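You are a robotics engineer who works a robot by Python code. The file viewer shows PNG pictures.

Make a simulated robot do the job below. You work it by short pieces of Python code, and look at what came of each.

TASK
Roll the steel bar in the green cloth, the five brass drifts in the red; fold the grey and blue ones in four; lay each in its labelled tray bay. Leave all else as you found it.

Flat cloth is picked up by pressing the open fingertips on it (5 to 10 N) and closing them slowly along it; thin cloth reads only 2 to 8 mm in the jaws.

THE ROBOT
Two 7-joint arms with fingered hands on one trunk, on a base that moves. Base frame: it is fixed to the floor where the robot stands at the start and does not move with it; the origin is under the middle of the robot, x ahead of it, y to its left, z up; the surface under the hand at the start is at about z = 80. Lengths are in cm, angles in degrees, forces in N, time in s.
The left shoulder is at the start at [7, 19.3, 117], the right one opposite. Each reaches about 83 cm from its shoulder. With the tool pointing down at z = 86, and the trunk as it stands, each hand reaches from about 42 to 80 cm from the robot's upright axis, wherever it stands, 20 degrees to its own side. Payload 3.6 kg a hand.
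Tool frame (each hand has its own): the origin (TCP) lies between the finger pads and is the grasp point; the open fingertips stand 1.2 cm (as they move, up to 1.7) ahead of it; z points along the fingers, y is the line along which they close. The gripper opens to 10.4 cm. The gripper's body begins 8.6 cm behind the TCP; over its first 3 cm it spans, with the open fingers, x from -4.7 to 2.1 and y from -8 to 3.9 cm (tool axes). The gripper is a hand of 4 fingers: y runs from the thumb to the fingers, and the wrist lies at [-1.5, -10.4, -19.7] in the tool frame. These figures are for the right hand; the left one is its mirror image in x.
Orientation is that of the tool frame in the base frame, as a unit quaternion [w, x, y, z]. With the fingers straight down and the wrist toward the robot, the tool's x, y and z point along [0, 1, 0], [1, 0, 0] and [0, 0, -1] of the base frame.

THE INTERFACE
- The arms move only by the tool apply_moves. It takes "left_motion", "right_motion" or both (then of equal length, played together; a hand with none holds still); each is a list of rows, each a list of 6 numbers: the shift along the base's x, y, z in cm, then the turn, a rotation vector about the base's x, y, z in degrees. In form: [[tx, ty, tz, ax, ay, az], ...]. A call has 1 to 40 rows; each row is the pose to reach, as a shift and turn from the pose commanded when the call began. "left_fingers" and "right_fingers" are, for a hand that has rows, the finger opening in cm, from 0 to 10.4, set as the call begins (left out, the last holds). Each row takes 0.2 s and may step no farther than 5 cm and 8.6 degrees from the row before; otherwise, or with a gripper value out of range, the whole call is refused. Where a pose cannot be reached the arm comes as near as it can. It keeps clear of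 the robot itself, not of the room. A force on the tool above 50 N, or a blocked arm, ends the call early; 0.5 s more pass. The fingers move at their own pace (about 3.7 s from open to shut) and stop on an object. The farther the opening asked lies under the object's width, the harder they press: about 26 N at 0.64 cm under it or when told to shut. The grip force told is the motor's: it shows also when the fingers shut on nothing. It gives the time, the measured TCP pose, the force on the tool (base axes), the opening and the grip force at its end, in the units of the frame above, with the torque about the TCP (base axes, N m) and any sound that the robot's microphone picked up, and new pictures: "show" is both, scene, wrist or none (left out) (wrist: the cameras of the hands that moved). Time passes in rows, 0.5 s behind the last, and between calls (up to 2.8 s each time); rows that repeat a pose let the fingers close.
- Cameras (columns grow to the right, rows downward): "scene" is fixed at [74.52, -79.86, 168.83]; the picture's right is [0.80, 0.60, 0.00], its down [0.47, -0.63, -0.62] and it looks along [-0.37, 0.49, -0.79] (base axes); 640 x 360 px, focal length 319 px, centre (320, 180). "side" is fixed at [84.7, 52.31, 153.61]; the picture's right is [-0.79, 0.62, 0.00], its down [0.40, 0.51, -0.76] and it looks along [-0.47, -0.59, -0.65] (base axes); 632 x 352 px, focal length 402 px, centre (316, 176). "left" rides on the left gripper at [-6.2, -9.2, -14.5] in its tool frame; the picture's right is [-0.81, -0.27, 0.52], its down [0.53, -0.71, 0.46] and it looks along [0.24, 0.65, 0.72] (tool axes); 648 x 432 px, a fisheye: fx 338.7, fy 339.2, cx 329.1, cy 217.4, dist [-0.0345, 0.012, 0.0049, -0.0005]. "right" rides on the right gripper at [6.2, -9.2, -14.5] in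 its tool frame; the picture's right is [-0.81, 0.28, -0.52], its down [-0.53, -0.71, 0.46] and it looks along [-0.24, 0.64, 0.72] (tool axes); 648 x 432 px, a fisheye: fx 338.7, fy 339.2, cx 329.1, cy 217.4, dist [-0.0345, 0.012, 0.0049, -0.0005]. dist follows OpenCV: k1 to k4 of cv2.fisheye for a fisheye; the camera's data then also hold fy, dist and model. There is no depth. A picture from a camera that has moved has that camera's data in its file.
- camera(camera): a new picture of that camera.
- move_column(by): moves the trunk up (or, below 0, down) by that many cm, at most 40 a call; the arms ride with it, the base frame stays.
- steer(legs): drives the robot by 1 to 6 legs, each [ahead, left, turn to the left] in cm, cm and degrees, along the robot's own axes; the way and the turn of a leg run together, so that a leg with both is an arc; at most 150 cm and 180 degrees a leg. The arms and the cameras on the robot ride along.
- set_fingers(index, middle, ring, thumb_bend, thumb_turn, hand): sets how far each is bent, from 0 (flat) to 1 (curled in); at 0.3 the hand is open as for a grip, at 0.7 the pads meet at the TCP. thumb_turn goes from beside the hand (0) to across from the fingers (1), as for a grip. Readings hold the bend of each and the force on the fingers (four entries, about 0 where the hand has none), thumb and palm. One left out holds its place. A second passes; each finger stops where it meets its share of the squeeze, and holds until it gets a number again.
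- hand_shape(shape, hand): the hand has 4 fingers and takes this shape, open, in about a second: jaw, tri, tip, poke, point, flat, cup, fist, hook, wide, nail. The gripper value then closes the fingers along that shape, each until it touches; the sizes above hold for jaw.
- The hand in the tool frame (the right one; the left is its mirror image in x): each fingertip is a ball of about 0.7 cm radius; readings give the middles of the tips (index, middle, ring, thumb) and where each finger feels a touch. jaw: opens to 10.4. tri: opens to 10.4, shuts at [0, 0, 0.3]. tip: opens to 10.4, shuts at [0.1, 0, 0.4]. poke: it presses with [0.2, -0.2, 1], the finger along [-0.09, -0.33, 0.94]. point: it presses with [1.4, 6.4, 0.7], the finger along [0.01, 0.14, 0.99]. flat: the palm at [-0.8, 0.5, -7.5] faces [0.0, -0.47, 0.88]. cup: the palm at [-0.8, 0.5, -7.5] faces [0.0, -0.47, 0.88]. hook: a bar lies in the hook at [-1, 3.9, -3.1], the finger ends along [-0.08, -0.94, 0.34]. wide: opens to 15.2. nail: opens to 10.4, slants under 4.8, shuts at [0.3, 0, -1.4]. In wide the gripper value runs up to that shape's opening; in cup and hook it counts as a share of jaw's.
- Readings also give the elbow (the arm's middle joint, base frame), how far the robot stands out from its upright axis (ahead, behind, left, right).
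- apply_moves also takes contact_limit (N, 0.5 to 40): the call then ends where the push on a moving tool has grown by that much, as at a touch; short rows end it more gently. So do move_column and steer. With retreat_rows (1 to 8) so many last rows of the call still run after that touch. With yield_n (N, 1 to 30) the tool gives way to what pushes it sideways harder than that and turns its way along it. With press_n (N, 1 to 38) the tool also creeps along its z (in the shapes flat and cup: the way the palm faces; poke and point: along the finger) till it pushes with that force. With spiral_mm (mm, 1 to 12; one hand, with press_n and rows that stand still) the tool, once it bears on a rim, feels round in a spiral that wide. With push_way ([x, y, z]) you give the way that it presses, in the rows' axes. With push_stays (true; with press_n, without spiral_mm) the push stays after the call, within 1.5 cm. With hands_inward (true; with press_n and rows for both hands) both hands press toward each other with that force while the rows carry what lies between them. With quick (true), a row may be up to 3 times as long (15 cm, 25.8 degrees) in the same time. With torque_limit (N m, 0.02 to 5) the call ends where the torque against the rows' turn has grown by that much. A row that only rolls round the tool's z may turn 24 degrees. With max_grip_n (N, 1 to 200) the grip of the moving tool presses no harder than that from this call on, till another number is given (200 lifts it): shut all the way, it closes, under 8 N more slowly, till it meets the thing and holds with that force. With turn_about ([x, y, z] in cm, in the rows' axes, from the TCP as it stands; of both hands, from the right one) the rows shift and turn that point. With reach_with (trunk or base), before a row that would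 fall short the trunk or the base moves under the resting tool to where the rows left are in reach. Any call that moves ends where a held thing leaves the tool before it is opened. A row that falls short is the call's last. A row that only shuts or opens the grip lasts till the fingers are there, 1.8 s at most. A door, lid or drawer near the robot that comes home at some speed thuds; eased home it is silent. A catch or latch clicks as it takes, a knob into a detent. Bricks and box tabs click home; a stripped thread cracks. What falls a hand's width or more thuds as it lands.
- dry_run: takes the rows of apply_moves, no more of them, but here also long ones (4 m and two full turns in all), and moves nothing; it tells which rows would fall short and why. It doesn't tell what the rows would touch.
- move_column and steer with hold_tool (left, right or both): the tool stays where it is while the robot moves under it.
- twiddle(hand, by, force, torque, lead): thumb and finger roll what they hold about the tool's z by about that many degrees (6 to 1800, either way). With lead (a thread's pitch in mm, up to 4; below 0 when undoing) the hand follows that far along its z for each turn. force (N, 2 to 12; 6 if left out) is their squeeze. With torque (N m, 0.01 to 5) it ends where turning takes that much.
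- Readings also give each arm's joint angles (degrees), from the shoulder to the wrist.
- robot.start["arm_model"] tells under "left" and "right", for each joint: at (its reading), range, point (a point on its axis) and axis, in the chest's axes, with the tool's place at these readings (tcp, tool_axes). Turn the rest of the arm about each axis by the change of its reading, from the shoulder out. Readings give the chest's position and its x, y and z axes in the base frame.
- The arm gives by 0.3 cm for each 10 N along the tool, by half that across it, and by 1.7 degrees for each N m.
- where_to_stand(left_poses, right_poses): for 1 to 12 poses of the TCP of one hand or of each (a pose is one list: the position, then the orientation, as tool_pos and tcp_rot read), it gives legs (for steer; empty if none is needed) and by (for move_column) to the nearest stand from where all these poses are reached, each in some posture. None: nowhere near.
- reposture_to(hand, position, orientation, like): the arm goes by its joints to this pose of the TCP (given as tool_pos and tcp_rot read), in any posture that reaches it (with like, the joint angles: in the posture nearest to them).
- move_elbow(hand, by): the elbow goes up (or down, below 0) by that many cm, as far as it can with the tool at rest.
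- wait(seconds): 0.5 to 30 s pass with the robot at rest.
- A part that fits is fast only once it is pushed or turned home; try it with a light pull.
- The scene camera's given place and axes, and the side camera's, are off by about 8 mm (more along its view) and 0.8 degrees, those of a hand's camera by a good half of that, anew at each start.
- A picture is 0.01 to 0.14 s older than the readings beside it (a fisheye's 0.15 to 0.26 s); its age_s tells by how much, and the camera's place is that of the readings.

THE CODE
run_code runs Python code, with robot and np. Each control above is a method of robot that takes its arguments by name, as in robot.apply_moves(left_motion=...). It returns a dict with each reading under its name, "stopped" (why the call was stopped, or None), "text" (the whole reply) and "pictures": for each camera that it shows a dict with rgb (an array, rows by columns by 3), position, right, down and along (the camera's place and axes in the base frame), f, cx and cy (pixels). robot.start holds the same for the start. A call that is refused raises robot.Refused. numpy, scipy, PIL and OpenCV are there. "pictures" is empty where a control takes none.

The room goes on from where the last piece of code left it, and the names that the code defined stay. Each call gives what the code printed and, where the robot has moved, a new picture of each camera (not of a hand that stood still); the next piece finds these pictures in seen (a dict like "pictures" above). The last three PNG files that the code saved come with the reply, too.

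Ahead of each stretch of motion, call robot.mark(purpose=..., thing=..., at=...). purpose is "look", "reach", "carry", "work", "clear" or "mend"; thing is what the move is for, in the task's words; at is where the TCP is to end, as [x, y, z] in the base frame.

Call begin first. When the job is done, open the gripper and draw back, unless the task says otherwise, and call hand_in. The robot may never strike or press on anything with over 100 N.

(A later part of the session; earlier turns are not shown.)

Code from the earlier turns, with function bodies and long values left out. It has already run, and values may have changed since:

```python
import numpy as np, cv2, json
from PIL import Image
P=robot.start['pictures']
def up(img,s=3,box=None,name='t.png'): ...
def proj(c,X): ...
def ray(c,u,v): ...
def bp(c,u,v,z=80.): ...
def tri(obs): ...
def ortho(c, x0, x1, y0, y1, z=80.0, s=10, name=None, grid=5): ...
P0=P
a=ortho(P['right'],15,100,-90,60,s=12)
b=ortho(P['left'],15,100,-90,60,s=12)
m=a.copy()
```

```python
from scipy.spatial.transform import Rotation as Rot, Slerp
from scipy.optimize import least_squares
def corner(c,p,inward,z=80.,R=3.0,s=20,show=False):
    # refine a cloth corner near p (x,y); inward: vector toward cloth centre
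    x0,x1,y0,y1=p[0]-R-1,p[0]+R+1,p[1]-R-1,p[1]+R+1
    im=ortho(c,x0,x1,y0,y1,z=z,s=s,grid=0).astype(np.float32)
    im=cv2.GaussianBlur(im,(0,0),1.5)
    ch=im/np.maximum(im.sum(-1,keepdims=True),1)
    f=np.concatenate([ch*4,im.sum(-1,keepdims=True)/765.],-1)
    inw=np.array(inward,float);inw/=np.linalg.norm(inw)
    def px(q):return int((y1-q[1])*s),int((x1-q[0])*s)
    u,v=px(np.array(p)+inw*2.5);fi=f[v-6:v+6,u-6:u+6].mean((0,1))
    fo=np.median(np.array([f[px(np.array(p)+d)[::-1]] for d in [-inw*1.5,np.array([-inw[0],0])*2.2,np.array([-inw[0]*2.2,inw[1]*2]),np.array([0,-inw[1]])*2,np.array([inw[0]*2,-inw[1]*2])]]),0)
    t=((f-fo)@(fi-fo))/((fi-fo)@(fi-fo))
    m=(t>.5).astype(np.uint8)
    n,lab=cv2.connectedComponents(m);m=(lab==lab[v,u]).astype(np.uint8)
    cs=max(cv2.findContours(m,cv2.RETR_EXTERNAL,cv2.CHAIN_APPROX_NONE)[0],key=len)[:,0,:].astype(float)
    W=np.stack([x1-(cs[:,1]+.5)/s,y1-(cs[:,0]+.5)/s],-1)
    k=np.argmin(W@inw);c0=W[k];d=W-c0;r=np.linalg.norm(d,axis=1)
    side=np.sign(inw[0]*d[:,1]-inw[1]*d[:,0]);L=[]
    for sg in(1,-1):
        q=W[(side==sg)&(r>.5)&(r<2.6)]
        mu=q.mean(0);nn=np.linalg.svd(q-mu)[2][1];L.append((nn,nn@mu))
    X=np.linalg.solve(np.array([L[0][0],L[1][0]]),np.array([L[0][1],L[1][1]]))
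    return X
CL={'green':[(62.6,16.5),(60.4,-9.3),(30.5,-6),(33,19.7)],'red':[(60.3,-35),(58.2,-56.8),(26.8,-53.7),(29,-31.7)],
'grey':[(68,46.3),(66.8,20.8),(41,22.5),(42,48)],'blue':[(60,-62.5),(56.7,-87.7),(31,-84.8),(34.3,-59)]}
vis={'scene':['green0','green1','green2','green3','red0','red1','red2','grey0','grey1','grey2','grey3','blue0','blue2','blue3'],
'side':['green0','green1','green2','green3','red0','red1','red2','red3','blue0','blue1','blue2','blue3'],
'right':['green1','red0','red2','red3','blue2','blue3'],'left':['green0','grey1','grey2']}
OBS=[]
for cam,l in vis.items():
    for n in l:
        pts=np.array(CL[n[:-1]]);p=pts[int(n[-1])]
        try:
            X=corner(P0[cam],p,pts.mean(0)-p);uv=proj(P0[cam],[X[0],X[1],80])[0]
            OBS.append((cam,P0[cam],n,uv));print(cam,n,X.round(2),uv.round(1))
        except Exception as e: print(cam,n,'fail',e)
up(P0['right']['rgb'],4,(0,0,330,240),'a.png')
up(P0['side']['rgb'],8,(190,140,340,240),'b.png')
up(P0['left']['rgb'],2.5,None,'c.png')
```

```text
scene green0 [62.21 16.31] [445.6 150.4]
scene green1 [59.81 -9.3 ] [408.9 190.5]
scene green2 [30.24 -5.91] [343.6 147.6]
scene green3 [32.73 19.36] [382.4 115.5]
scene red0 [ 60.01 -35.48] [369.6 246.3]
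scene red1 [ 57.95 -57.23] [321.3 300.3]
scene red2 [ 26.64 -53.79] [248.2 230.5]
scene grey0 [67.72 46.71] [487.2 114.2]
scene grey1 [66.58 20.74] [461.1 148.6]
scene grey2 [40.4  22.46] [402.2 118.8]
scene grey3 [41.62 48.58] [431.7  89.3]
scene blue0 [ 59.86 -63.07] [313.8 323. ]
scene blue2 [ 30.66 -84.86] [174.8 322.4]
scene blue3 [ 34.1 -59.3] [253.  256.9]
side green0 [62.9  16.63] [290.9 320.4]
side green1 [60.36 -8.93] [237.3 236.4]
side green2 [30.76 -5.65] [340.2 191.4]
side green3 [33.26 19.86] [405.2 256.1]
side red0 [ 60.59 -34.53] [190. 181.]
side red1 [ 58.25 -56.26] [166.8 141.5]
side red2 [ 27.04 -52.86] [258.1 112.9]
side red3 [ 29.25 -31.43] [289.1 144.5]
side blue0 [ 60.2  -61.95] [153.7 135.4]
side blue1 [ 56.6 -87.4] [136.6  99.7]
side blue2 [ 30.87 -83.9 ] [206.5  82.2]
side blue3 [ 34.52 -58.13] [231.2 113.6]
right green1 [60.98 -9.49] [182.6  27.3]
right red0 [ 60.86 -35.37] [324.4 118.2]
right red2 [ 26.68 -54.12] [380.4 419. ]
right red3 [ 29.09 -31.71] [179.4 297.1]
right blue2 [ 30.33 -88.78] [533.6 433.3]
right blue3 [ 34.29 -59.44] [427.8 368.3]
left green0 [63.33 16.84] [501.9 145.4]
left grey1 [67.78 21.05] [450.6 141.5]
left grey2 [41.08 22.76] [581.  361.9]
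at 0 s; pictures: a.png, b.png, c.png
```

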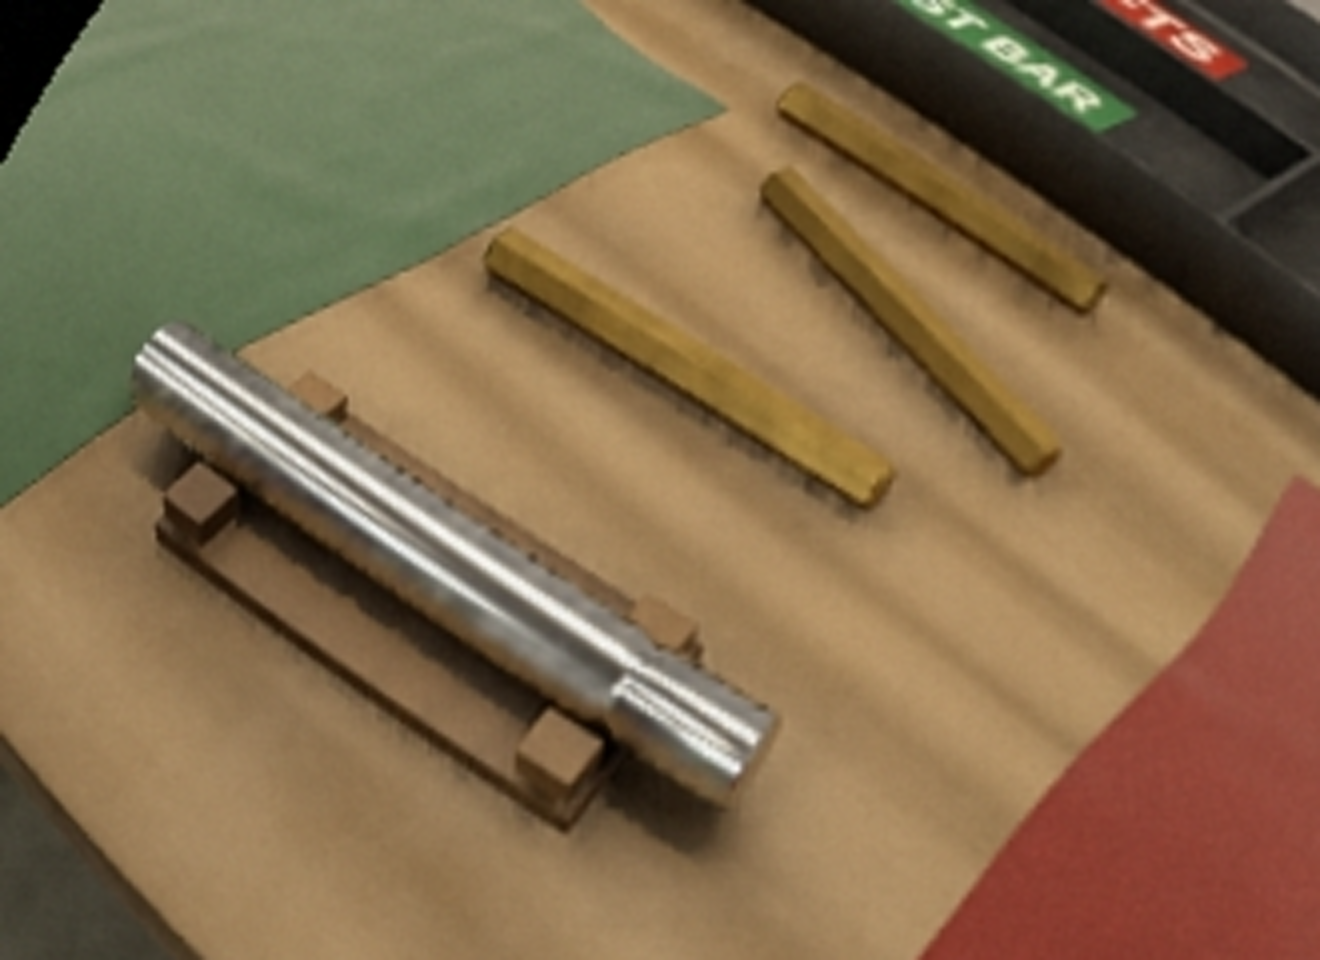

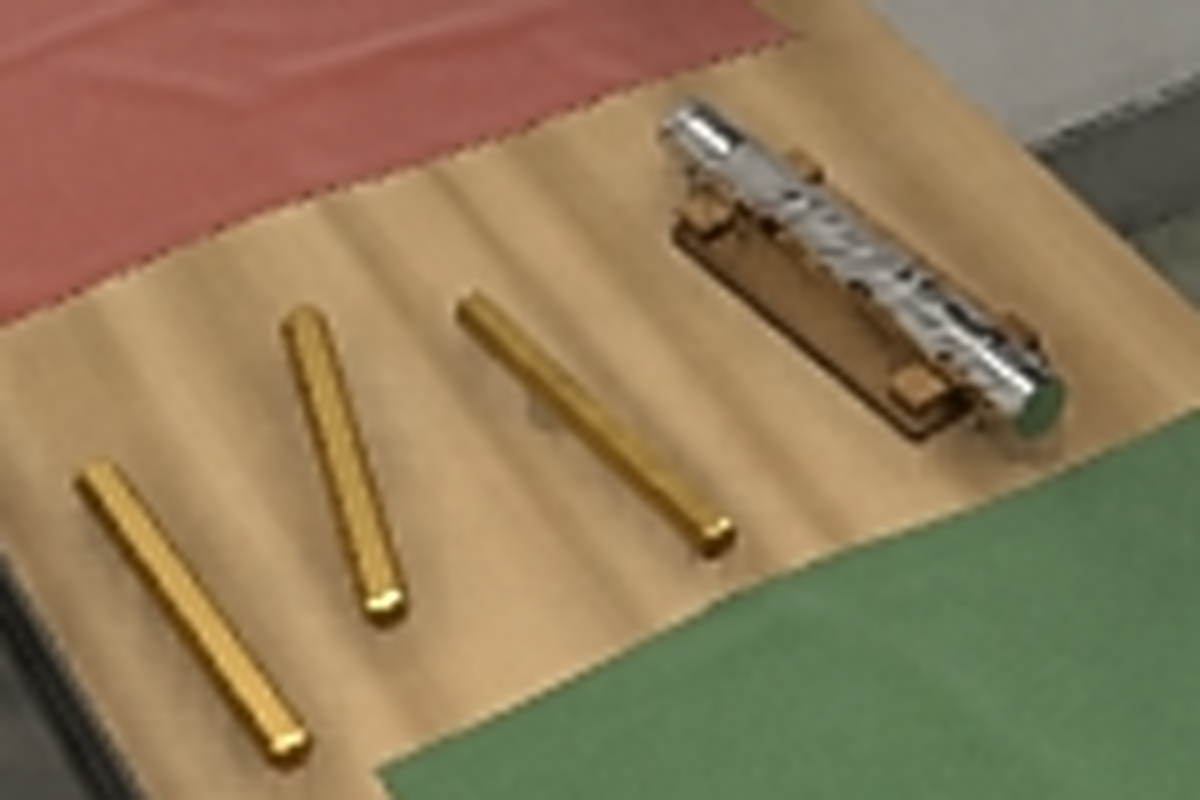

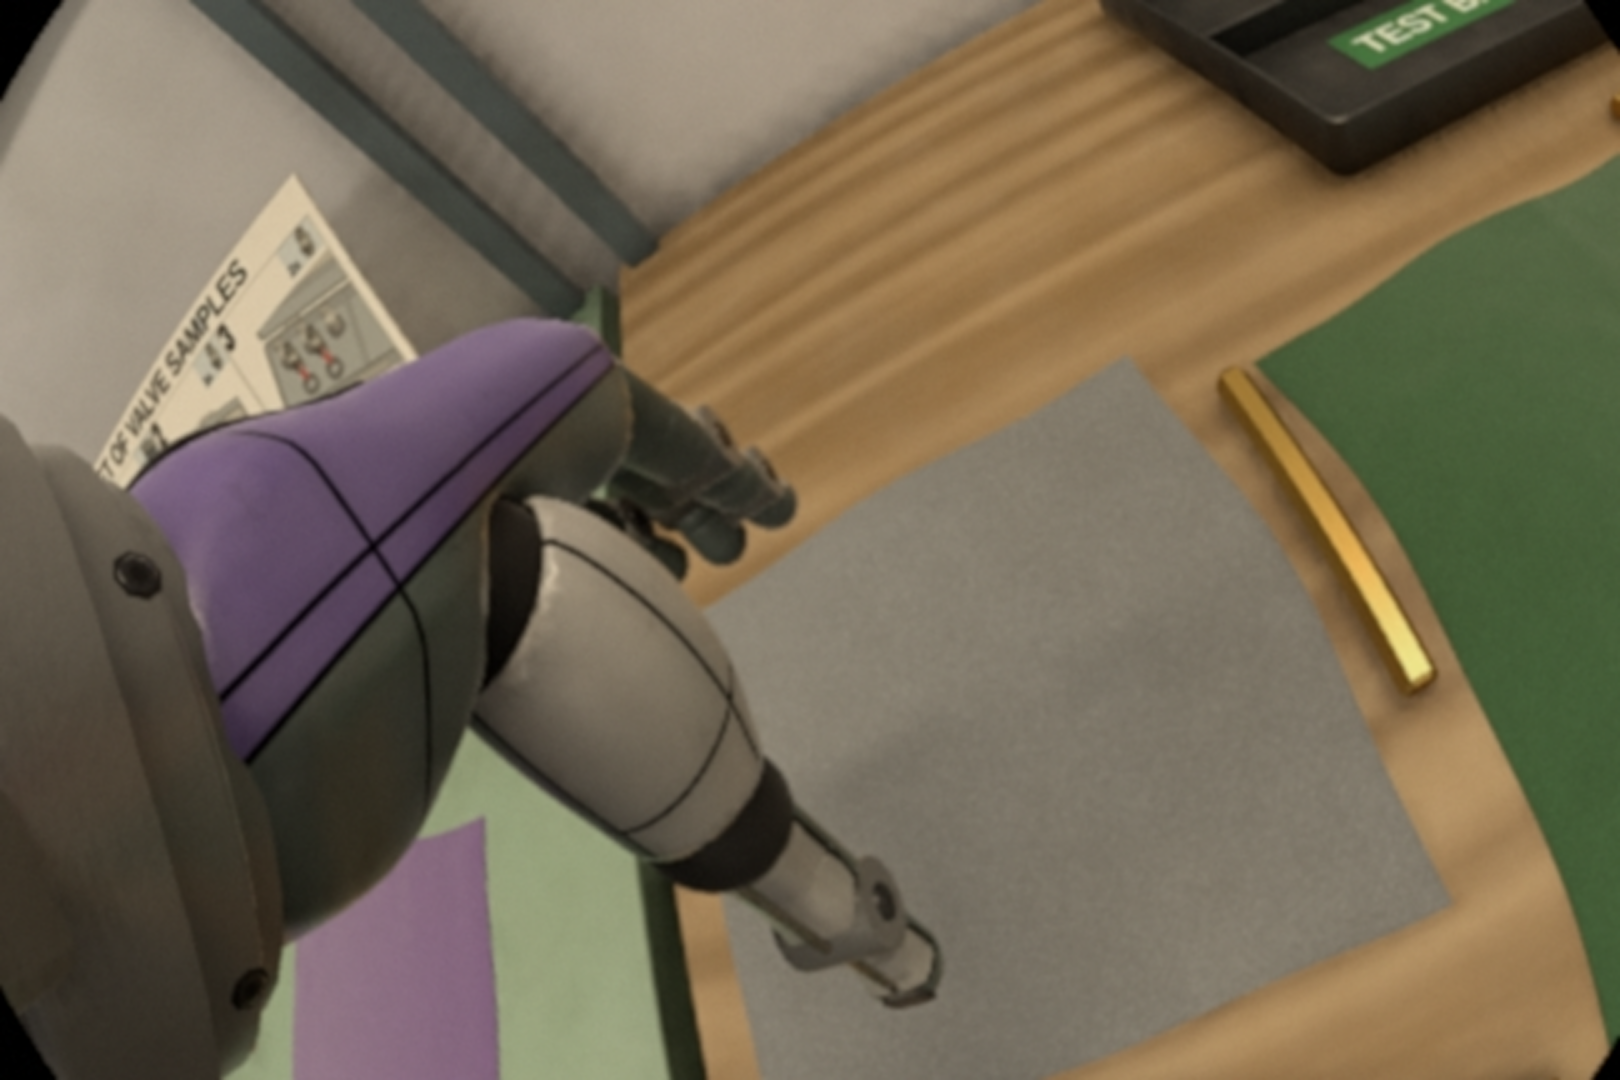

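```python
OBS=[o for o in OBS if not(o[0]=='right' and o[2]=='blue2')]
CAMS=['scene','side','right','left']
def adj(c,d):
    A=np.stack([c['right'],c['down'],c['along']],1)
    B=A@Rot.from_rotvec(np.radians(d[3:6])).as_matrix()
    e=dict(c);e['position']=c['position']+A@d[:3];e['right'],e['down'],e['along']=B.T
    return e
def RQ(q): return Rot.from_quat([q[1],q[2],q[3],q[0]])
def QR(r):
    q=r.as_quat();return [q[3],q[0],q[1],q[2]]
def tips(r,h):
    return np.array(r[h+'_tool_pos'])+RQ(r[h+'_tcp_rot']).apply(np.array(r[h+'_fingertips']))
def ba(OBS,FIX=[],zt=None):
    names=sorted({o[2] for o in OBS});x0=[np.zeros(24),[80.]]
    for n in names:
        o=[o for o in OBS if o[2]==n][0];x0.append(bp(o[1],*o[3])[:2])
    x0=np.concatenate(x0)
    def res(x):
        D={k:x[6*i:6*i+6] for i,k in enumerate(CAMS)};r=[]
        for k in CAMS:
            sg=np.array([.5,.5,.8,.5,.5,.5]) if k in('scene','side') else np.array([.28,.28,.4,.28,.28,.28])
            r.append(D[k]/sg)
        r.append([(x[24]-(zt or 80))/(.05 if zt else 1.)])
        for cam,c,n,uv in OBS:
            j=25+2*names.index(n)
            r.append((proj(adj(c,D[cam]),[x[j],x[j+1],x[24]])[0]-uv)/(.5 if cam in('scene','side') else 1.))
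        for cam,c,X,uv,sg in FIX:
            r.append((proj(adj(c,D[cam]),X)[0]-uv)/sg)
        return np.concatenate(r)
    s=least_squares(res,x0,loss='soft_l1',f_scale=2);x=s.x
    return {k:x[6*i:6*i+6] for i,k in enumerate(CAMS)},x[24],{n:x[25+2*i:27+2*i] for i,n in enumerate(names)},s
DC,ZT,PT,s=ba(OBS)
print({k:v.round(2) for k,v in DC.items()},ZT,np.abs(s.fun).max())
for n in PT:print(n,PT[n].round(2))
def cal(p,k): return adj(p[k],DC[k])
def overlay(c,pts,s=3,box=None,name='t.png',rad=None):
    img=c['rgb'];ox=oy=0
    if box is not None: img=img[box[1]:box[3],box[0]:box[2]];ox,oy=box[:2]
    im=cv2.resize(img,None,fx=s,fy=s,interpolation=cv2.INTER_CUBIC)
    for X in pts:
        u,v=proj(c,X)[0]
        if abs(u)>5000: continue
        q=(int((u-ox)*s),int((v-oy)*s));cv2.circle(im,q,2,(0,255,255),-1)
        if rad: cv2.circle(im,q,int(rad*c['f']/np.linalg.norm(X-c['position'])*s),(0,255,255),1)
    if name:Image.fromarray(im).save(name)
    return im
T=np.concatenate([tips(robot.start,'left'),tips(robot.start,'right')])
a=overlay(cal(P0,'scene'),T,8,(260,140,340,220),None,.7);b=overlay(cal(P0,'scene'),T,8,(410,30,490,110),None,.7)
c=overlay(cal(P0,'side'),T,8,(230,50,310,130),None,.7);d=overlay(cal(P0,'side'),T,8,(360,272,440,352),None,.7)
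Image.fromarray(np.vstack([np.hstack([a,b]),np.hstack([c,d])])).save('a.png')
a=overlay(cal(P0,'right'),T,4,(250,130,430,420),None,.7);b=overlay(cal(P0,'left'),T,4,(220,130,400,420),None,.7)
Image.fromarray(np.hstack([b,a])).save('b.png')
```

```text
{'scene': array([ 0.17, -0.25, -0.53, -0.08,  0.18,  0.33]), 'side': array([ 0.18, -0.12, -0.57,  0.06, -0.14,  0.33]), 'right': array([-0.11,  0.  ,  0.12,  0.14, -0.12, -0.07]), 'left': array([ 0.2 , -0.05,  0.02,  0.08,  0.15,  0.06])} 80.16886505225153 1.316389233722532
blue0 [ 60.11 -63.06]
blue1 [ 56.39 -88.87]
blue2 [ 30.6  -84.78]
blue3 [ 34.26 -59.02]
green0 [63.08 16.58]
green1 [60.48 -9.3 ]
green2 [30.81 -5.7 ]
green3 [33.4  19.88]
grey0 [68.73 46.84]
grey1 [67.47 20.84]
grey2 [41.08 22.6 ]
grey3 [42.58 48.89]
red0 [ 60.52 -35.22]
red1 [ 58.2  -57.18]
red2 [ 26.75 -53.64]
red3 [ 29.08 -31.62]
at 0 s; pictures: a.png, b.png
```

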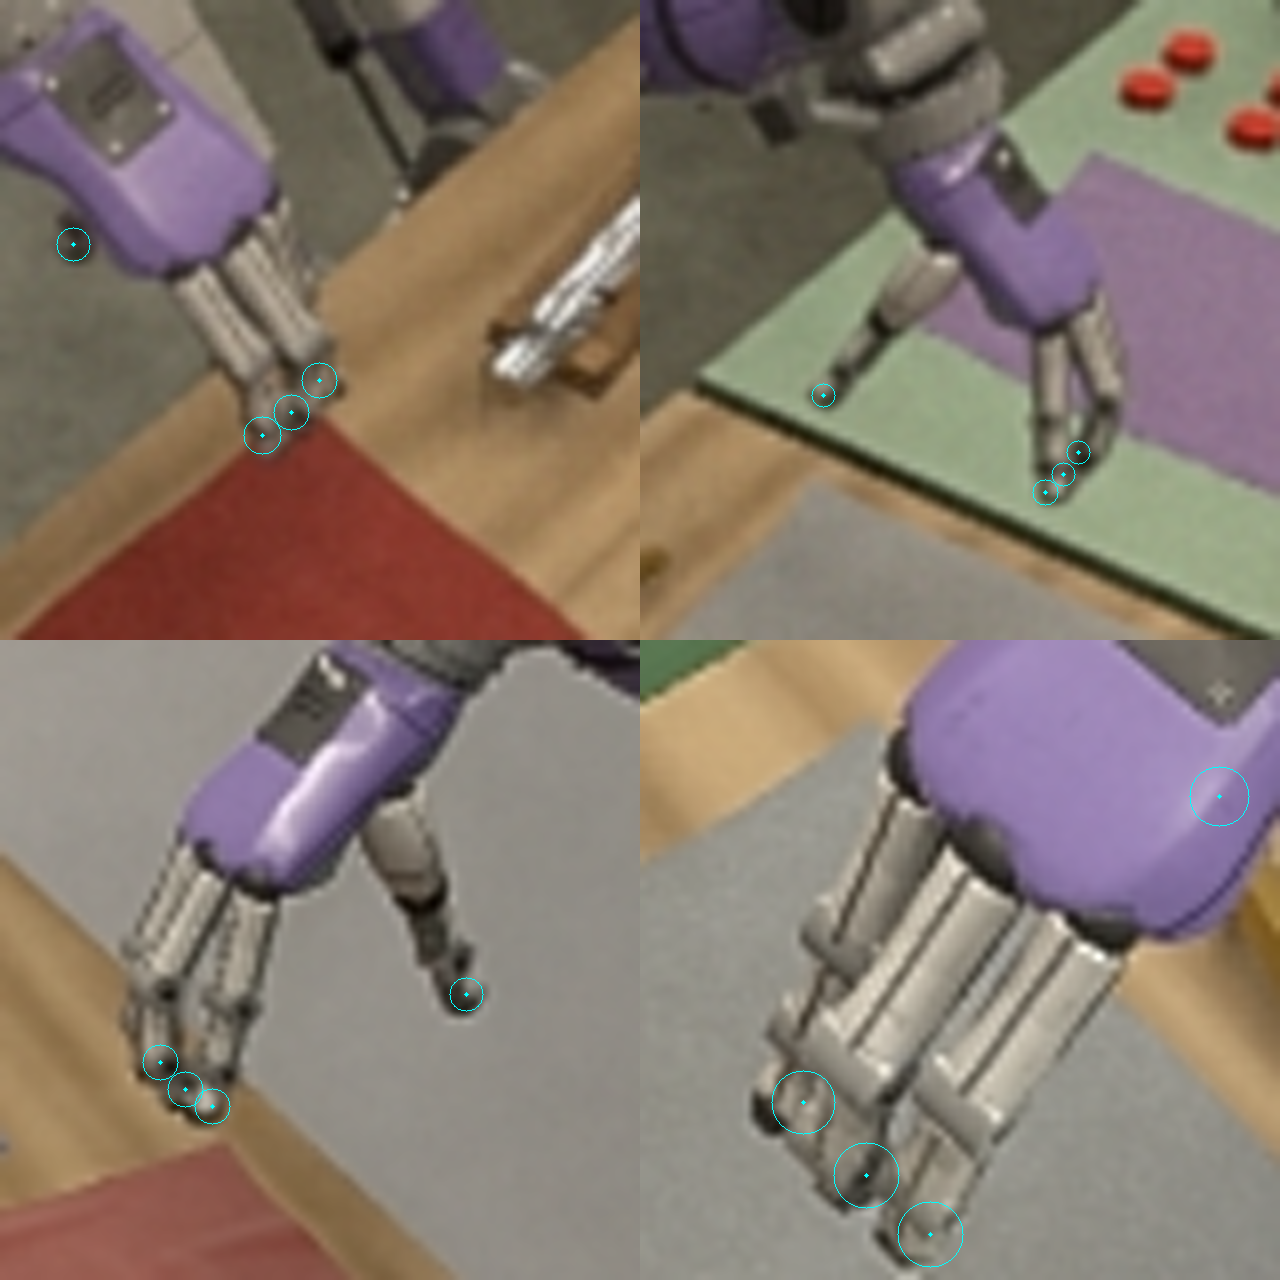

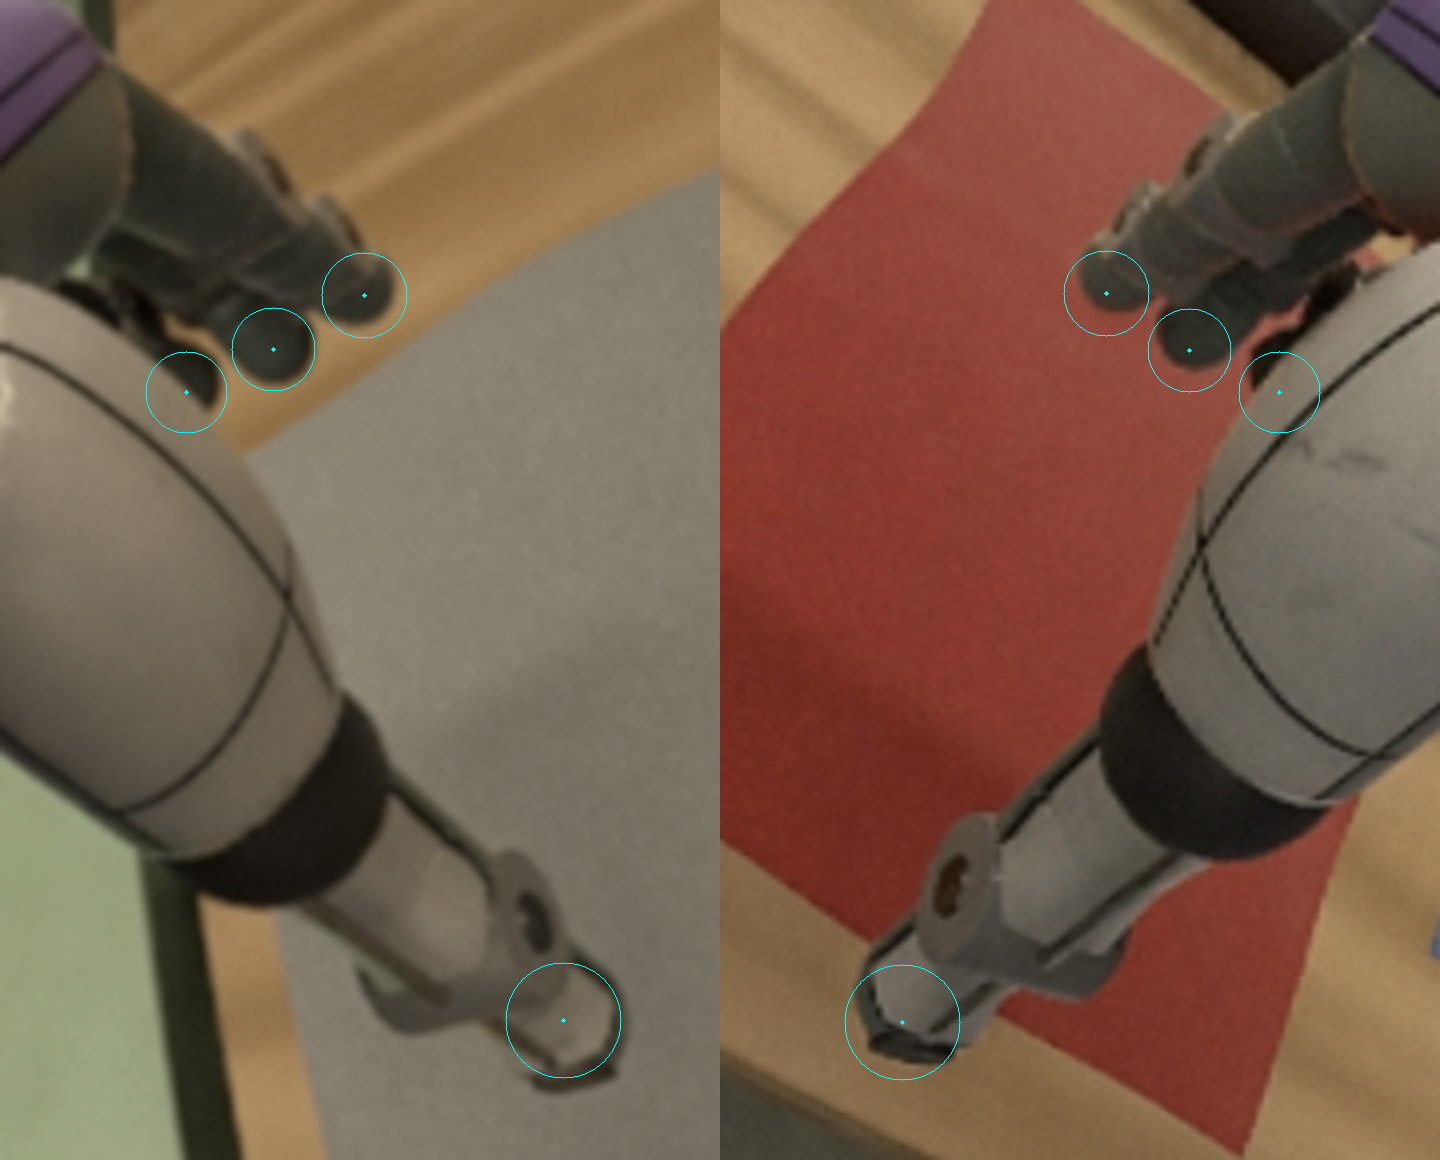

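```python
S,D_,Rr,Ll=[cal(P0,k) for k in CAMS]
print('bar R',tri([(Rr,752/4,752/4),(D_,275.6,155.6),(S,325,185.3)]))
print('bar L',tri([(Rr,163/4,358/4),(D_,319.6,190.4),(S,352.7,152.7)]))
def sd(u,v):return (D_,u/8+190,v/8+140)
for n,o in {'d1L':[(Rr,500/4,254/4),sd(716,535),(S,1121/3,523/3)],'d1R':[(Rr,877/4,486/4),sd(470,305),(S,1062/3,601/3)],
 'd2L':[(Rr,775/4,186/4),sd(385,605),(S,1181/3,584/3)],'d2R':[(Rr,1042/4,461/4),sd(303,320),(S,1084/3,646/3)],
 'd3L':[(Rr,790/4,100/4),sd(290,745),(S,1235/3,588/3)],'d3R':[(Rr,1095/4,297/4),sd(95,473),(S,1170/3,671/3)],
 'd4F':[(Ll,1232/2.5,377/2.5),(D_,893/3,967/3),(S,1341/3,437/3)],'d4N':[(Ll,1420/2.5,682/2.5),(D_,1074/3,866/3),(S,1243/3,386/3)],
 'd5L':[(D_,1340/3,958/3),(S,1238/3,300/3)]}.items():
    X,e=tri(o);print(n,X.round(2),np.round(e,2))
print('d5R',bp(S,1158/3,332/3,80.7))
for n,o in {'trayNL':[(S,1358/3,511/3),(D_,700/3,868/3),(Ll,1337/2.5,120/2.5)],'trayNR':[(S,1071/3,866/3),(D_,467/3,455/3)],'trayFR':[(S,1330/3,1076/3),(D_,166/3,555/3)],'T':[(S,1326/3,775/3),(D_,387/3,657/3)]}.items():
    X,e=tri(o);print(n,X.round(2),np.round(e,2))
a=ortho(S,60,100,-58,12,z=84,s=18);b=ortho(D_,60,100,-58,12,z=84,s=18)
Image.fromarray(np.vstack([a,b])).save('a.png')
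DOWN=Rot.from_matrix(np.array([[0,1,0],[1,0,0],[0,0,-1.]]).T)
def ori(yaw=0,pitch=0,roll=0):
    # yaw about z; pitch>0: fingers point forward (away); roll about heading axis
    return Rot.from_euler('z',yaw,degrees=True)*Rot.from_euler('x',roll,degrees=True)*Rot.from_euler('y',-pitch,degrees=True)*DOWN
def pose(p,r): return list(map(float,p))+list(map(float,QR(r)))
print(ori(0,20).apply([0,0,1]))
r=robot.where_to_stand(right_poses=[pose([36.5,-17,83],ori(2)),pose([40,6,81.5],ori(-6)),pose([33,-3,81],ori(-6)),pose([44,-3,82],ori(-6,-15)),pose([74,-11,83],ori(-5))],left_poses=[pose([35,16,81],ori(-6)),pose([46,15,82],ori(-6,-15))])
print(r)
```

```text
bar R (array([ 37.08907673, -26.87965372,  82.84749434]), [0.5052506936948072, 0.207029599987605, 0.5385712967846737])
bar L (array([36.28652156, -7.66821994, 82.50175352]), [0.06560726231005636, 0.12860324283470215, 0.15834304555197418])
d1L [ 47.18 -10.57  80.85] [0.1  0.05 0.1 ]
d1R [ 47.65 -24.77  81.11] [0.24 0.11 0.25]
d2L [ 57.11 -14.33  80.87] [0.14 0.11 0.07]
d2R [ 52.57 -28.    80.85] [0.14 0.11 0.19]
d3L [ 62.26 -11.11  80.82] [0.14 0.1  0.1 ]
d3R [ 61.62 -25.4   80.99] [0.21 0.08 0.23]
d4F [62.56 18.17 81.05] [0.03 0.03 0.01]
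d4N [48.02 19.77 80.71] [0.05 0.05 0.09]
d5L [39.28 35.83 80.89] [0.08 0.08]
d5R [33.41806851 22.74690369 80.7       ]
trayNL [69.27  5.21 83.62] [0.04 0.18 0.18]
trayNR [ 64.29 -49.67  83.29] [0.43 0.43]
trayFR [ 90.17 -51.75  83.64] [0.01 0.01]
T [ 79.38 -27.77  83.28] [0.25 0.25]
[ 0.34202014  0.         -0.93969262]
{'stopped': None, 'text': 'legs: [[7.5, 0.0, 0.0], [0.0, 0.0, 30.0]]\nby: 10.0', 'legs': [[7.5, 0.0, 0.0], [0.0, 0.0, 30.0]], 'by': 10.0, 'pictures': {}}
at 0 s; pictures: scene, side, a.png
```

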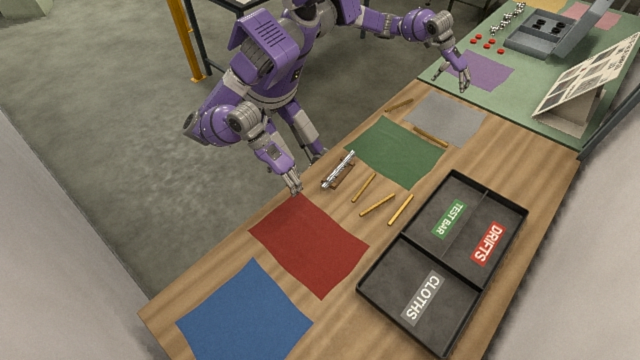

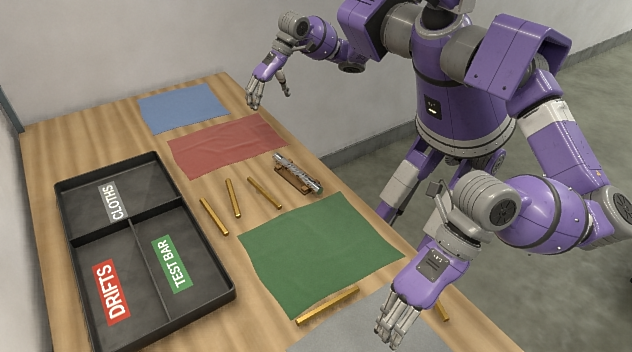

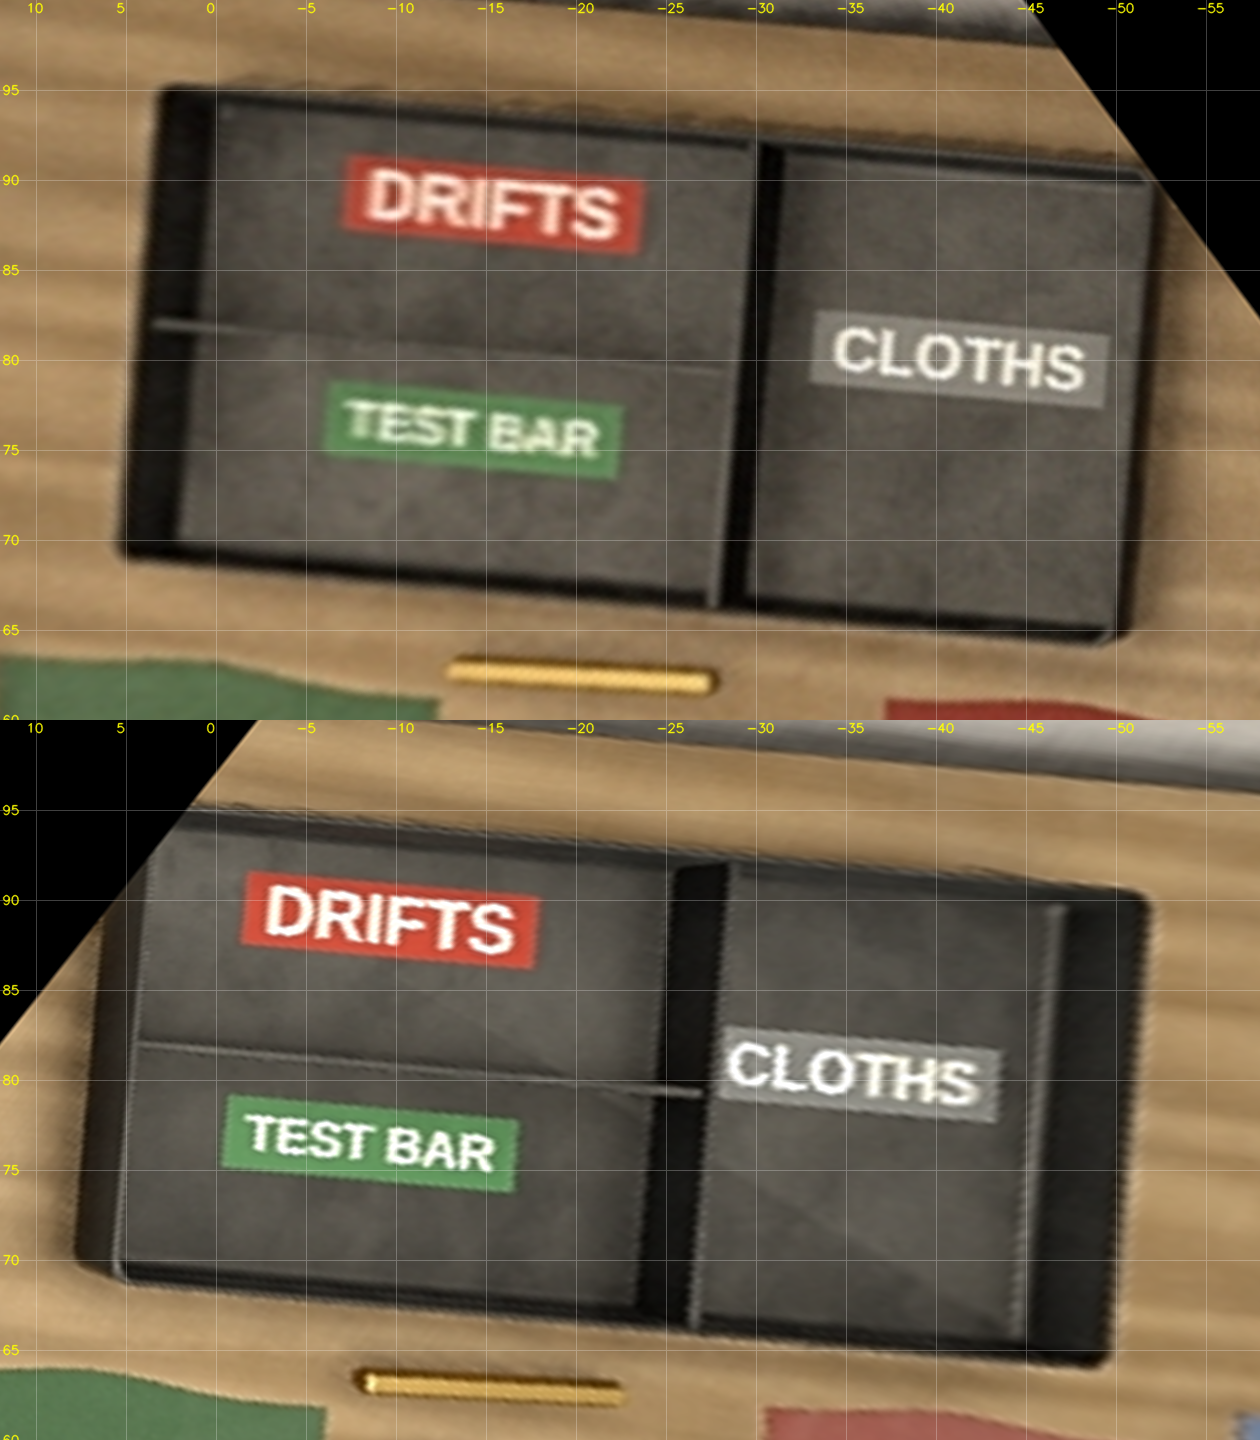

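```python
AM=robot.start['arm_model']
def fk(h,q):
    m=AM[h];R=np.eye(3);t=np.zeros(3);pts=[]
    for i in range(7):
        p=np.array(m['point'][i]);a=np.array(m['axis'][i]);a=a/np.linalg.norm(a)
        pts.append(R@p+t)
        Ri=Rot.from_rotvec(a*np.radians(q[i]-m['at'][i])).as_matrix()
        t=R@(p-Ri@p)+t;R=R@Ri
    return R@np.array(m['tcp'])+t,R@np.array(m['tool_axes']).T,np.array(pts)
LAST=robot.start
def chest(r=None):
    r=r or LAST
    return np.array(r['chest position']),np.array(r['chest axes']).T
cp,cR=chest()
for h in('left','right'):
    p,R_,pts=fk(h,AM[h]['at']);print(h,(cR@p+cp).round(1),((cR@pts.T).T+cp).round(1))
CMD={h:(np.array(LAST[h+'_tool_pos']),RQ(LAST[h+'_tcp_rot'])) for h in('left','right')}
def row(h,p,r,base=None):
    p0,r0=base or CMD[h]
    return [float(v) for v in np.concatenate([np.array(p)-p0,(r*r0.inv()).as_rotvec(degrees=True)])]
def as_from(stand,p,r):
    # pose that has the same relation to the robot now as (p,r) has to a robot at stand
    x,y,hd=LAST['robot x, y, heading'];A=Rot.from_euler('z',hd-stand[2],degrees=True)
    return A.apply(np.array(p,float)-[stand[0],stand[1],0])+[x,y,0],A*r
def dry(stand=None,dz=0,**k):
    a={}
    for h,l in k.items():
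        rows=[]
        for p,r in l:
            if stand is not None:p,r=as_from(stand,p,r)
            rows.append(row(h,np.array(p)-[0,0,dz],r))
        a[h+'_motion']=rows
    try:
        o=robot.dry_run(**a);print(o['text']);return o
    except robot.Refused as e: print('refused',e)
st=(-14,10,-6)
o=dry(st,right=[([36.5,-17,90],ori(2)),([36.5,-17,83],ori(2)),([40,6,90],ori(-6)),([40,6,81.5],ori(-6)),([33,-3,81],ori(-6)),([44,-3,82],ori(-6,-15))])
print(o.keys())
o=dry(st,right=[([33,-3,90],ori(-6)),([33,-3,81],ori(-6)),([40,-3,87],ori(-6)),([44,-3,82],ori(-6,-15))],left=[([35,16,90],ori(-6)),([35,16,81],ori(-6)),([42,16,87],ori(-6)),([46,15,82],ori(-6,-15))])
```

```text
left [51.4 34.3 94.8] [[  7.   12.5 117. ]
 [  7.   19.3 117. ]
 [  9.   27.2 112.4]
 [ 16.4  45.5 102.6]
 [ 25.4  43.8 105.8]
 [ 40.9  35.8 114.5]
 [ 44.2  35.8 110.2]]
right [ 30.  -38.2  93.2] [[  7.  -12.5 117. ]
 [  7.  -19.3 117. ]
 [  3.  -24.9 110.7]
 [ -4.3 -40.1  96.4]
 [  4.1 -41.7 101.1]
 [ 19.5 -39.7 112.9]
 [ 22.9 -39.7 108.5]]
every row is in reach
right fingertips at the last pose, as now bent (base frame): [[65.0, -6.5, 80.2], [65.1, -8.2, 80.1], [65.2, -9.9, 80.5], [53.7, -7.1, 83.3]]
dict_keys(['stopped', 'text', 'every row is in reach', 'right fingertips at the last pose, as now bent (base frame)', 'pictures'])
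right hand would fall short: row 1, 2 (row 1: joint 4 at its end (1 is at the shoulder); short by 34.8 cm and 0.0 degrees; another posture of the arm reaches the last pose; with reach_with the robot looks for a place from which the rows are in reach)
left fingertips at the last pose, as now bent (base frame): [[65.1, 10.4, 80.2], [65.1, 12.1, 80.1], [65.3, 13.8, 80.5], [53.8, 11.0, 83.3]]
right fingertips at the last pose, as now bent (base frame): [[65.0, -6.5, 80.2], [65.1, -8.2, 80.1], [65.2, -9.9, 80.5], [53.7, -7.1, 83.3]]
at 0 s; pictures: scene, side
```

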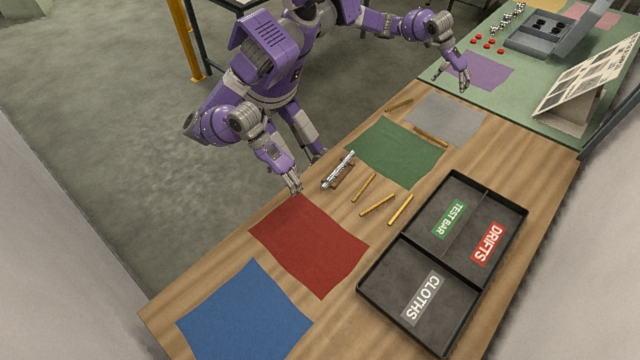

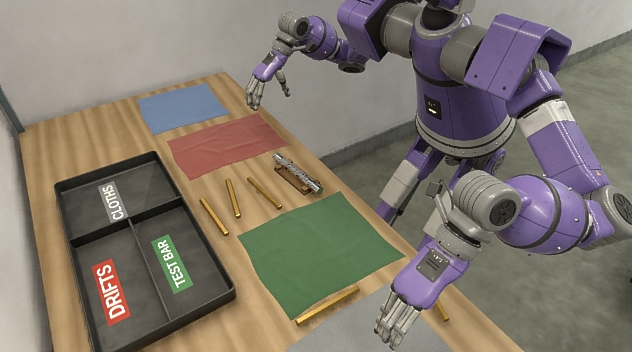

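```python
HANDS=('left','right')
LOG=[]
def upd(r,sync=False):
    global LAST
    LAST=r;LOG.append({k:v for k,v in r.items() if k!='pictures'})
    if sync:
        for h in HANDS: CMD[h]=(np.array(r[h+'_tool_pos']),RQ(r[h+'_tcp_rot']))
def rep(r,hs=HANDS,tipsz=False):
    print('t',r['time'],'stopped',r['stopped'],'base',r.get('robot x, y, heading'),'chest',r.get('chest position'))
    for h in hs:
        print(' ',h,r[h+'_tool_pos'],'F',r[h+'_contact_force'],'T',r[h+'_torque'],'gap',r[h+'_finger_gap'],'grip',r[h+'_finger_force'],'ff',r[h+'_finger forces'],'q',r[h+'_joint angles'])
        if tipsz: print('    tips',r[h+'_fingertips'],'world',tips(r,h).round(2).tolist())
    for k in r:
        if 'sound' in k or 'heard' in k or 'mic' in k: print('  ',k,r[k])
def dense(start,wps,rad=4.,n=40):
    Ps=[np.array(start[0],float)]+[np.array(w[0],float) for w in wps];Rs=[start[1]]+[w[1] for w in wps]
    L=[max(np.linalg.norm(Ps[i+1]-Ps[i]),(Rs[i+1]*Rs[i].inv()).magnitude()*180/np.pi*.55,1e-3) for i in range(len(wps))]
    return Ps,Rs,np.array(L)
def at(Ps,Rs,L,s,rad):
    cs=np.concatenate([[0],np.cumsum(L)])
    def lin(s):
        i=min(max(np.searchsorted(cs,s,side='right')-1,0),len(L)-1);f=np.clip((s-cs[i])/L[i],0,1)
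        return Ps[i]+(Ps[i+1]-Ps[i])*f,Rot.from_rotvec((Rs[i+1]*Rs[i].inv()).as_rotvec()*f)*Rs[i]
    for i in range(1,len(L)):
        d=min(rad,L[i-1]/2,L[i]/2)
        if abs(s-cs[i])<d:
            t=(s-cs[i]+d)/(2*d);a,ra=lin(cs[i]-d);b,rb=lin(cs[i]+d)
            p=(1-t)**2*a+2*t*(1-t)*Ps[i]+t*t*b
            rv=(1-t)**2*(ra*Rs[i].inv()).as_rotvec()+t*t*(rb*Rs[i].inv()).as_rotvec()
            return p,Rot.from_rotvec(rv)*Rs[i]
    return lin(s)
def plan(v=3.5,rad=5.,hold=0,n=None,**k):
    D={h:dense(CMD[h],w) for h,w in k.items()}
    if len(D)==2 and len(D['left'][2])==len(D['right'][2]):
        Lm=np.maximum(D['left'][2],D['right'][2]);D={h:(d[0],d[1],Lm) for h,d in D.items()}
    T=max(d[2].sum() for d in D.values())
    N=n or max(2,int(np.ceil(T/v))+2)
    w=np.ones(N)
    if N>=5: w[0]=w[-1]=.35;w[1]=w[-2]=.75
    elif N>=3: w[0]=w[-1]=.6
    u=np.cumsum(w)/w.sum()
    out={h:[at(*d,ui*d[2].sum(),rad) for ui in u] for h,d in D.items()}
    for h in out: out[h]+=[out[h][-1]]*hold
    return out
def run(pl,lf=None,rf=None,check=True,quiet=False,tipsz=False,**kw):
    a={h+'_motion':[row(h,p,r) for p,r in l] for h,l in pl.items()}
    if check:
        o=robot.dry_run(**a)
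        if 'every row is in reach' not in o['text'] and 'reach_with' not in kw:
            print(o['text']);raise RuntimeError('not in reach')
    if lf is not None:a['left_fingers']=lf
    if rf is not None:a['right_fingers']=rf
    r=robot.apply_moves(**a,**kw);upd(r)
    for h,l in pl.items():
        m=(np.array(r[h+'_tool_pos']),RQ(r[h+'_tcp_rot']))
        if r['stopped'] or 'press_n' in kw or 'yield_n' in kw or np.linalg.norm(m[0]-l[-1][0])>.8: CMD[h]=m
        else: CMD[h]=l[-1]
    if not quiet: rep(r,list(pl),tipsz)
    return r
def go(v=3.5,rad=5.,hold=0,n=None,left=None,right=None,**kw):
    k={h:w for h,w in(('left',left),('right',right)) if w is not None}
    return run(plan(v,rad,hold,n,**k),**kw)
def drive(x,y,hd,**kw):
    x0,y0,h0=LAST['robot x, y, heading'];th=np.radians(hd-h0)
    d=Rot.from_euler('z',-h0,degrees=True).apply([x-x0,y-y0,0])[:2]
    if abs(th)>1e-3:
        V=np.array([[np.sin(th),-(1-np.cos(th))],[1-np.cos(th),np.sin(th)]])/th;d=np.linalg.solve(V,d)
    r=robot.steer(legs=[[float(d[0]),float(d[1]),float(hd-h0)]],**kw);upd(r,True);rep(r);return r
def mark(p,t,a): robot.mark(purpose=p,thing=t,at=[float(x) for x in a])
print('post',bp(S,198,79,0),bp(S,208,75,0))
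BAR=np.array([36.7,-17.2,82.6])
mark('reach','steel bar',BAR)
r=drive(-12,11.8,-6.2)
print(r['text'])
r=go(right=[(BAR+[0,.3,7.5],ori(2.4))],rf=6.0,tipsz=True)
```

```text
post [-161.2261089    53.99995239    0.        ] [-158.74029947   63.48563701    0.        ]
t 2.0 stopped None base [-12.3, 12.05, -6.2] chest [-7.13, 11.65, 117.93]
  left [42.41, 40.79, 94.81] F [0.1, 0.2, 0.2] T [-0.02, 0.02, -0.02] gap 10.37 grip 0.0 ff [0.1, 0.0, 0.0, 0.0, 0.0, 0.0] q [51.6, 58.0, -8.8, 113.5, 51.8, -83.2, 24.6]
  right [13.41, -28.99, 93.19] F [0.0, 0.4, 0.1] T [-0.05, 0.01, -0.02] gap 10.37 grip 0.0 ff [0.1, 0.1, 0.0, 0.0, 0.1, 0.0] q [-4.8, 37.3, 55.1, 143.7, 62.8, -90.3, 5.8]
time: 2.0
left_tool_pos: [42.41, 40.79, 94.81]
left_tcp_rot: [-0.001, 0.744, 0.669, -0.001]
left_contact_force: [0.1, 0.2, 0.2]
left_torque: [-0.02, 0.02, -0.02]
left_finger_gap: 10.37
left_finger_force: 0.0
left_shape: jaw
left_bend: [0.3, 0.3, 0.3, 0.3, 0.97]
left_finger forces: [0.1, 0.0, 0.0, 0.0, 0.0, 0.0]
left_fingertips: [[-0.67, 5.82, 0.37], [1.16, 5.96, 0.34], [2.81, 5.99, 0.04], [-0.01, -5.9, 0.21]]
left_joint angles: [51.6, 58.0, -8.8, 113.5, 51.8, -83.2, 24.6]
left_elbow: [8.9, 55.59, 102.6]
right_tool_pos: [13.41, -28.99, 93.19]
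right_tcp_rot: [0.0, 0.744, 0.668, 0.0]
right_contact_force: [0.0, 0.4, 0.1]
right_torque: [-0.05, 0.01, -0.02]
right_finger_gap: 10.37
right_finger_force: 0.0
right_shape: jaw
right_bend: [0.3, 0.3, 0.3, 0.3, 0.97]
right_finger forces: [0.1, 0.1, 0.0, 0.0, 0.1, 0.0]
right_fingertips: [[0.59, 5.79, 0.28], [-1.15, 5.87, 0.35], [-2.79, 5.87, -0.03], [-0.05, -5.95, 0.15]]
right_joint angles: [-4.8, 37.3, 55.1, 143.7, 62.8, -90.3, 5.8]
right_elbow: [-20.8, -27.2, 96.4]
trunk travel left (down, up): [-40.3, 13.3]
robot x, y, heading: [-12.3, 12.05, -6.2]
stands out: [59.0, 26.0, 53.0, 48.0]
chest position: [-7.13, 11.65, 117.93]
chest axes: [[0.878, -0.0945, -0.4692], [0.107, 0.9943, -0.0002], [0.4666, -0.05, 0.8831]]
t 4.5 stopped None base [-12.34, 12.08, -6.2] chest [-7.15, 11.65, 117.96]
  right [36.66, -16.83, 90.05] F [0.0, 0.0, 0.1] T [0.0, 0.01, 0.0] gap 5.9 grip 0.0 ff [0.1, 0.1, 0.0, 0.1, 0.1, 0.0] q [52.9, 42.5, -17.4, 117.3, 39.0, -86.6, 23.2]
    tips [[0.55, 3.76, 0.38], [-1.04, 3.68, 0.43], [-2.67, 3.81, 0.07], [0.02, -3.8, 0.31]] world [[40.39, -16.12, 89.66], [40.38, -17.71, 89.62], [40.58, -19.34, 89.99], [32.86, -16.97, 89.75]]
at 4 s; pictures: scene, right, left, side
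```

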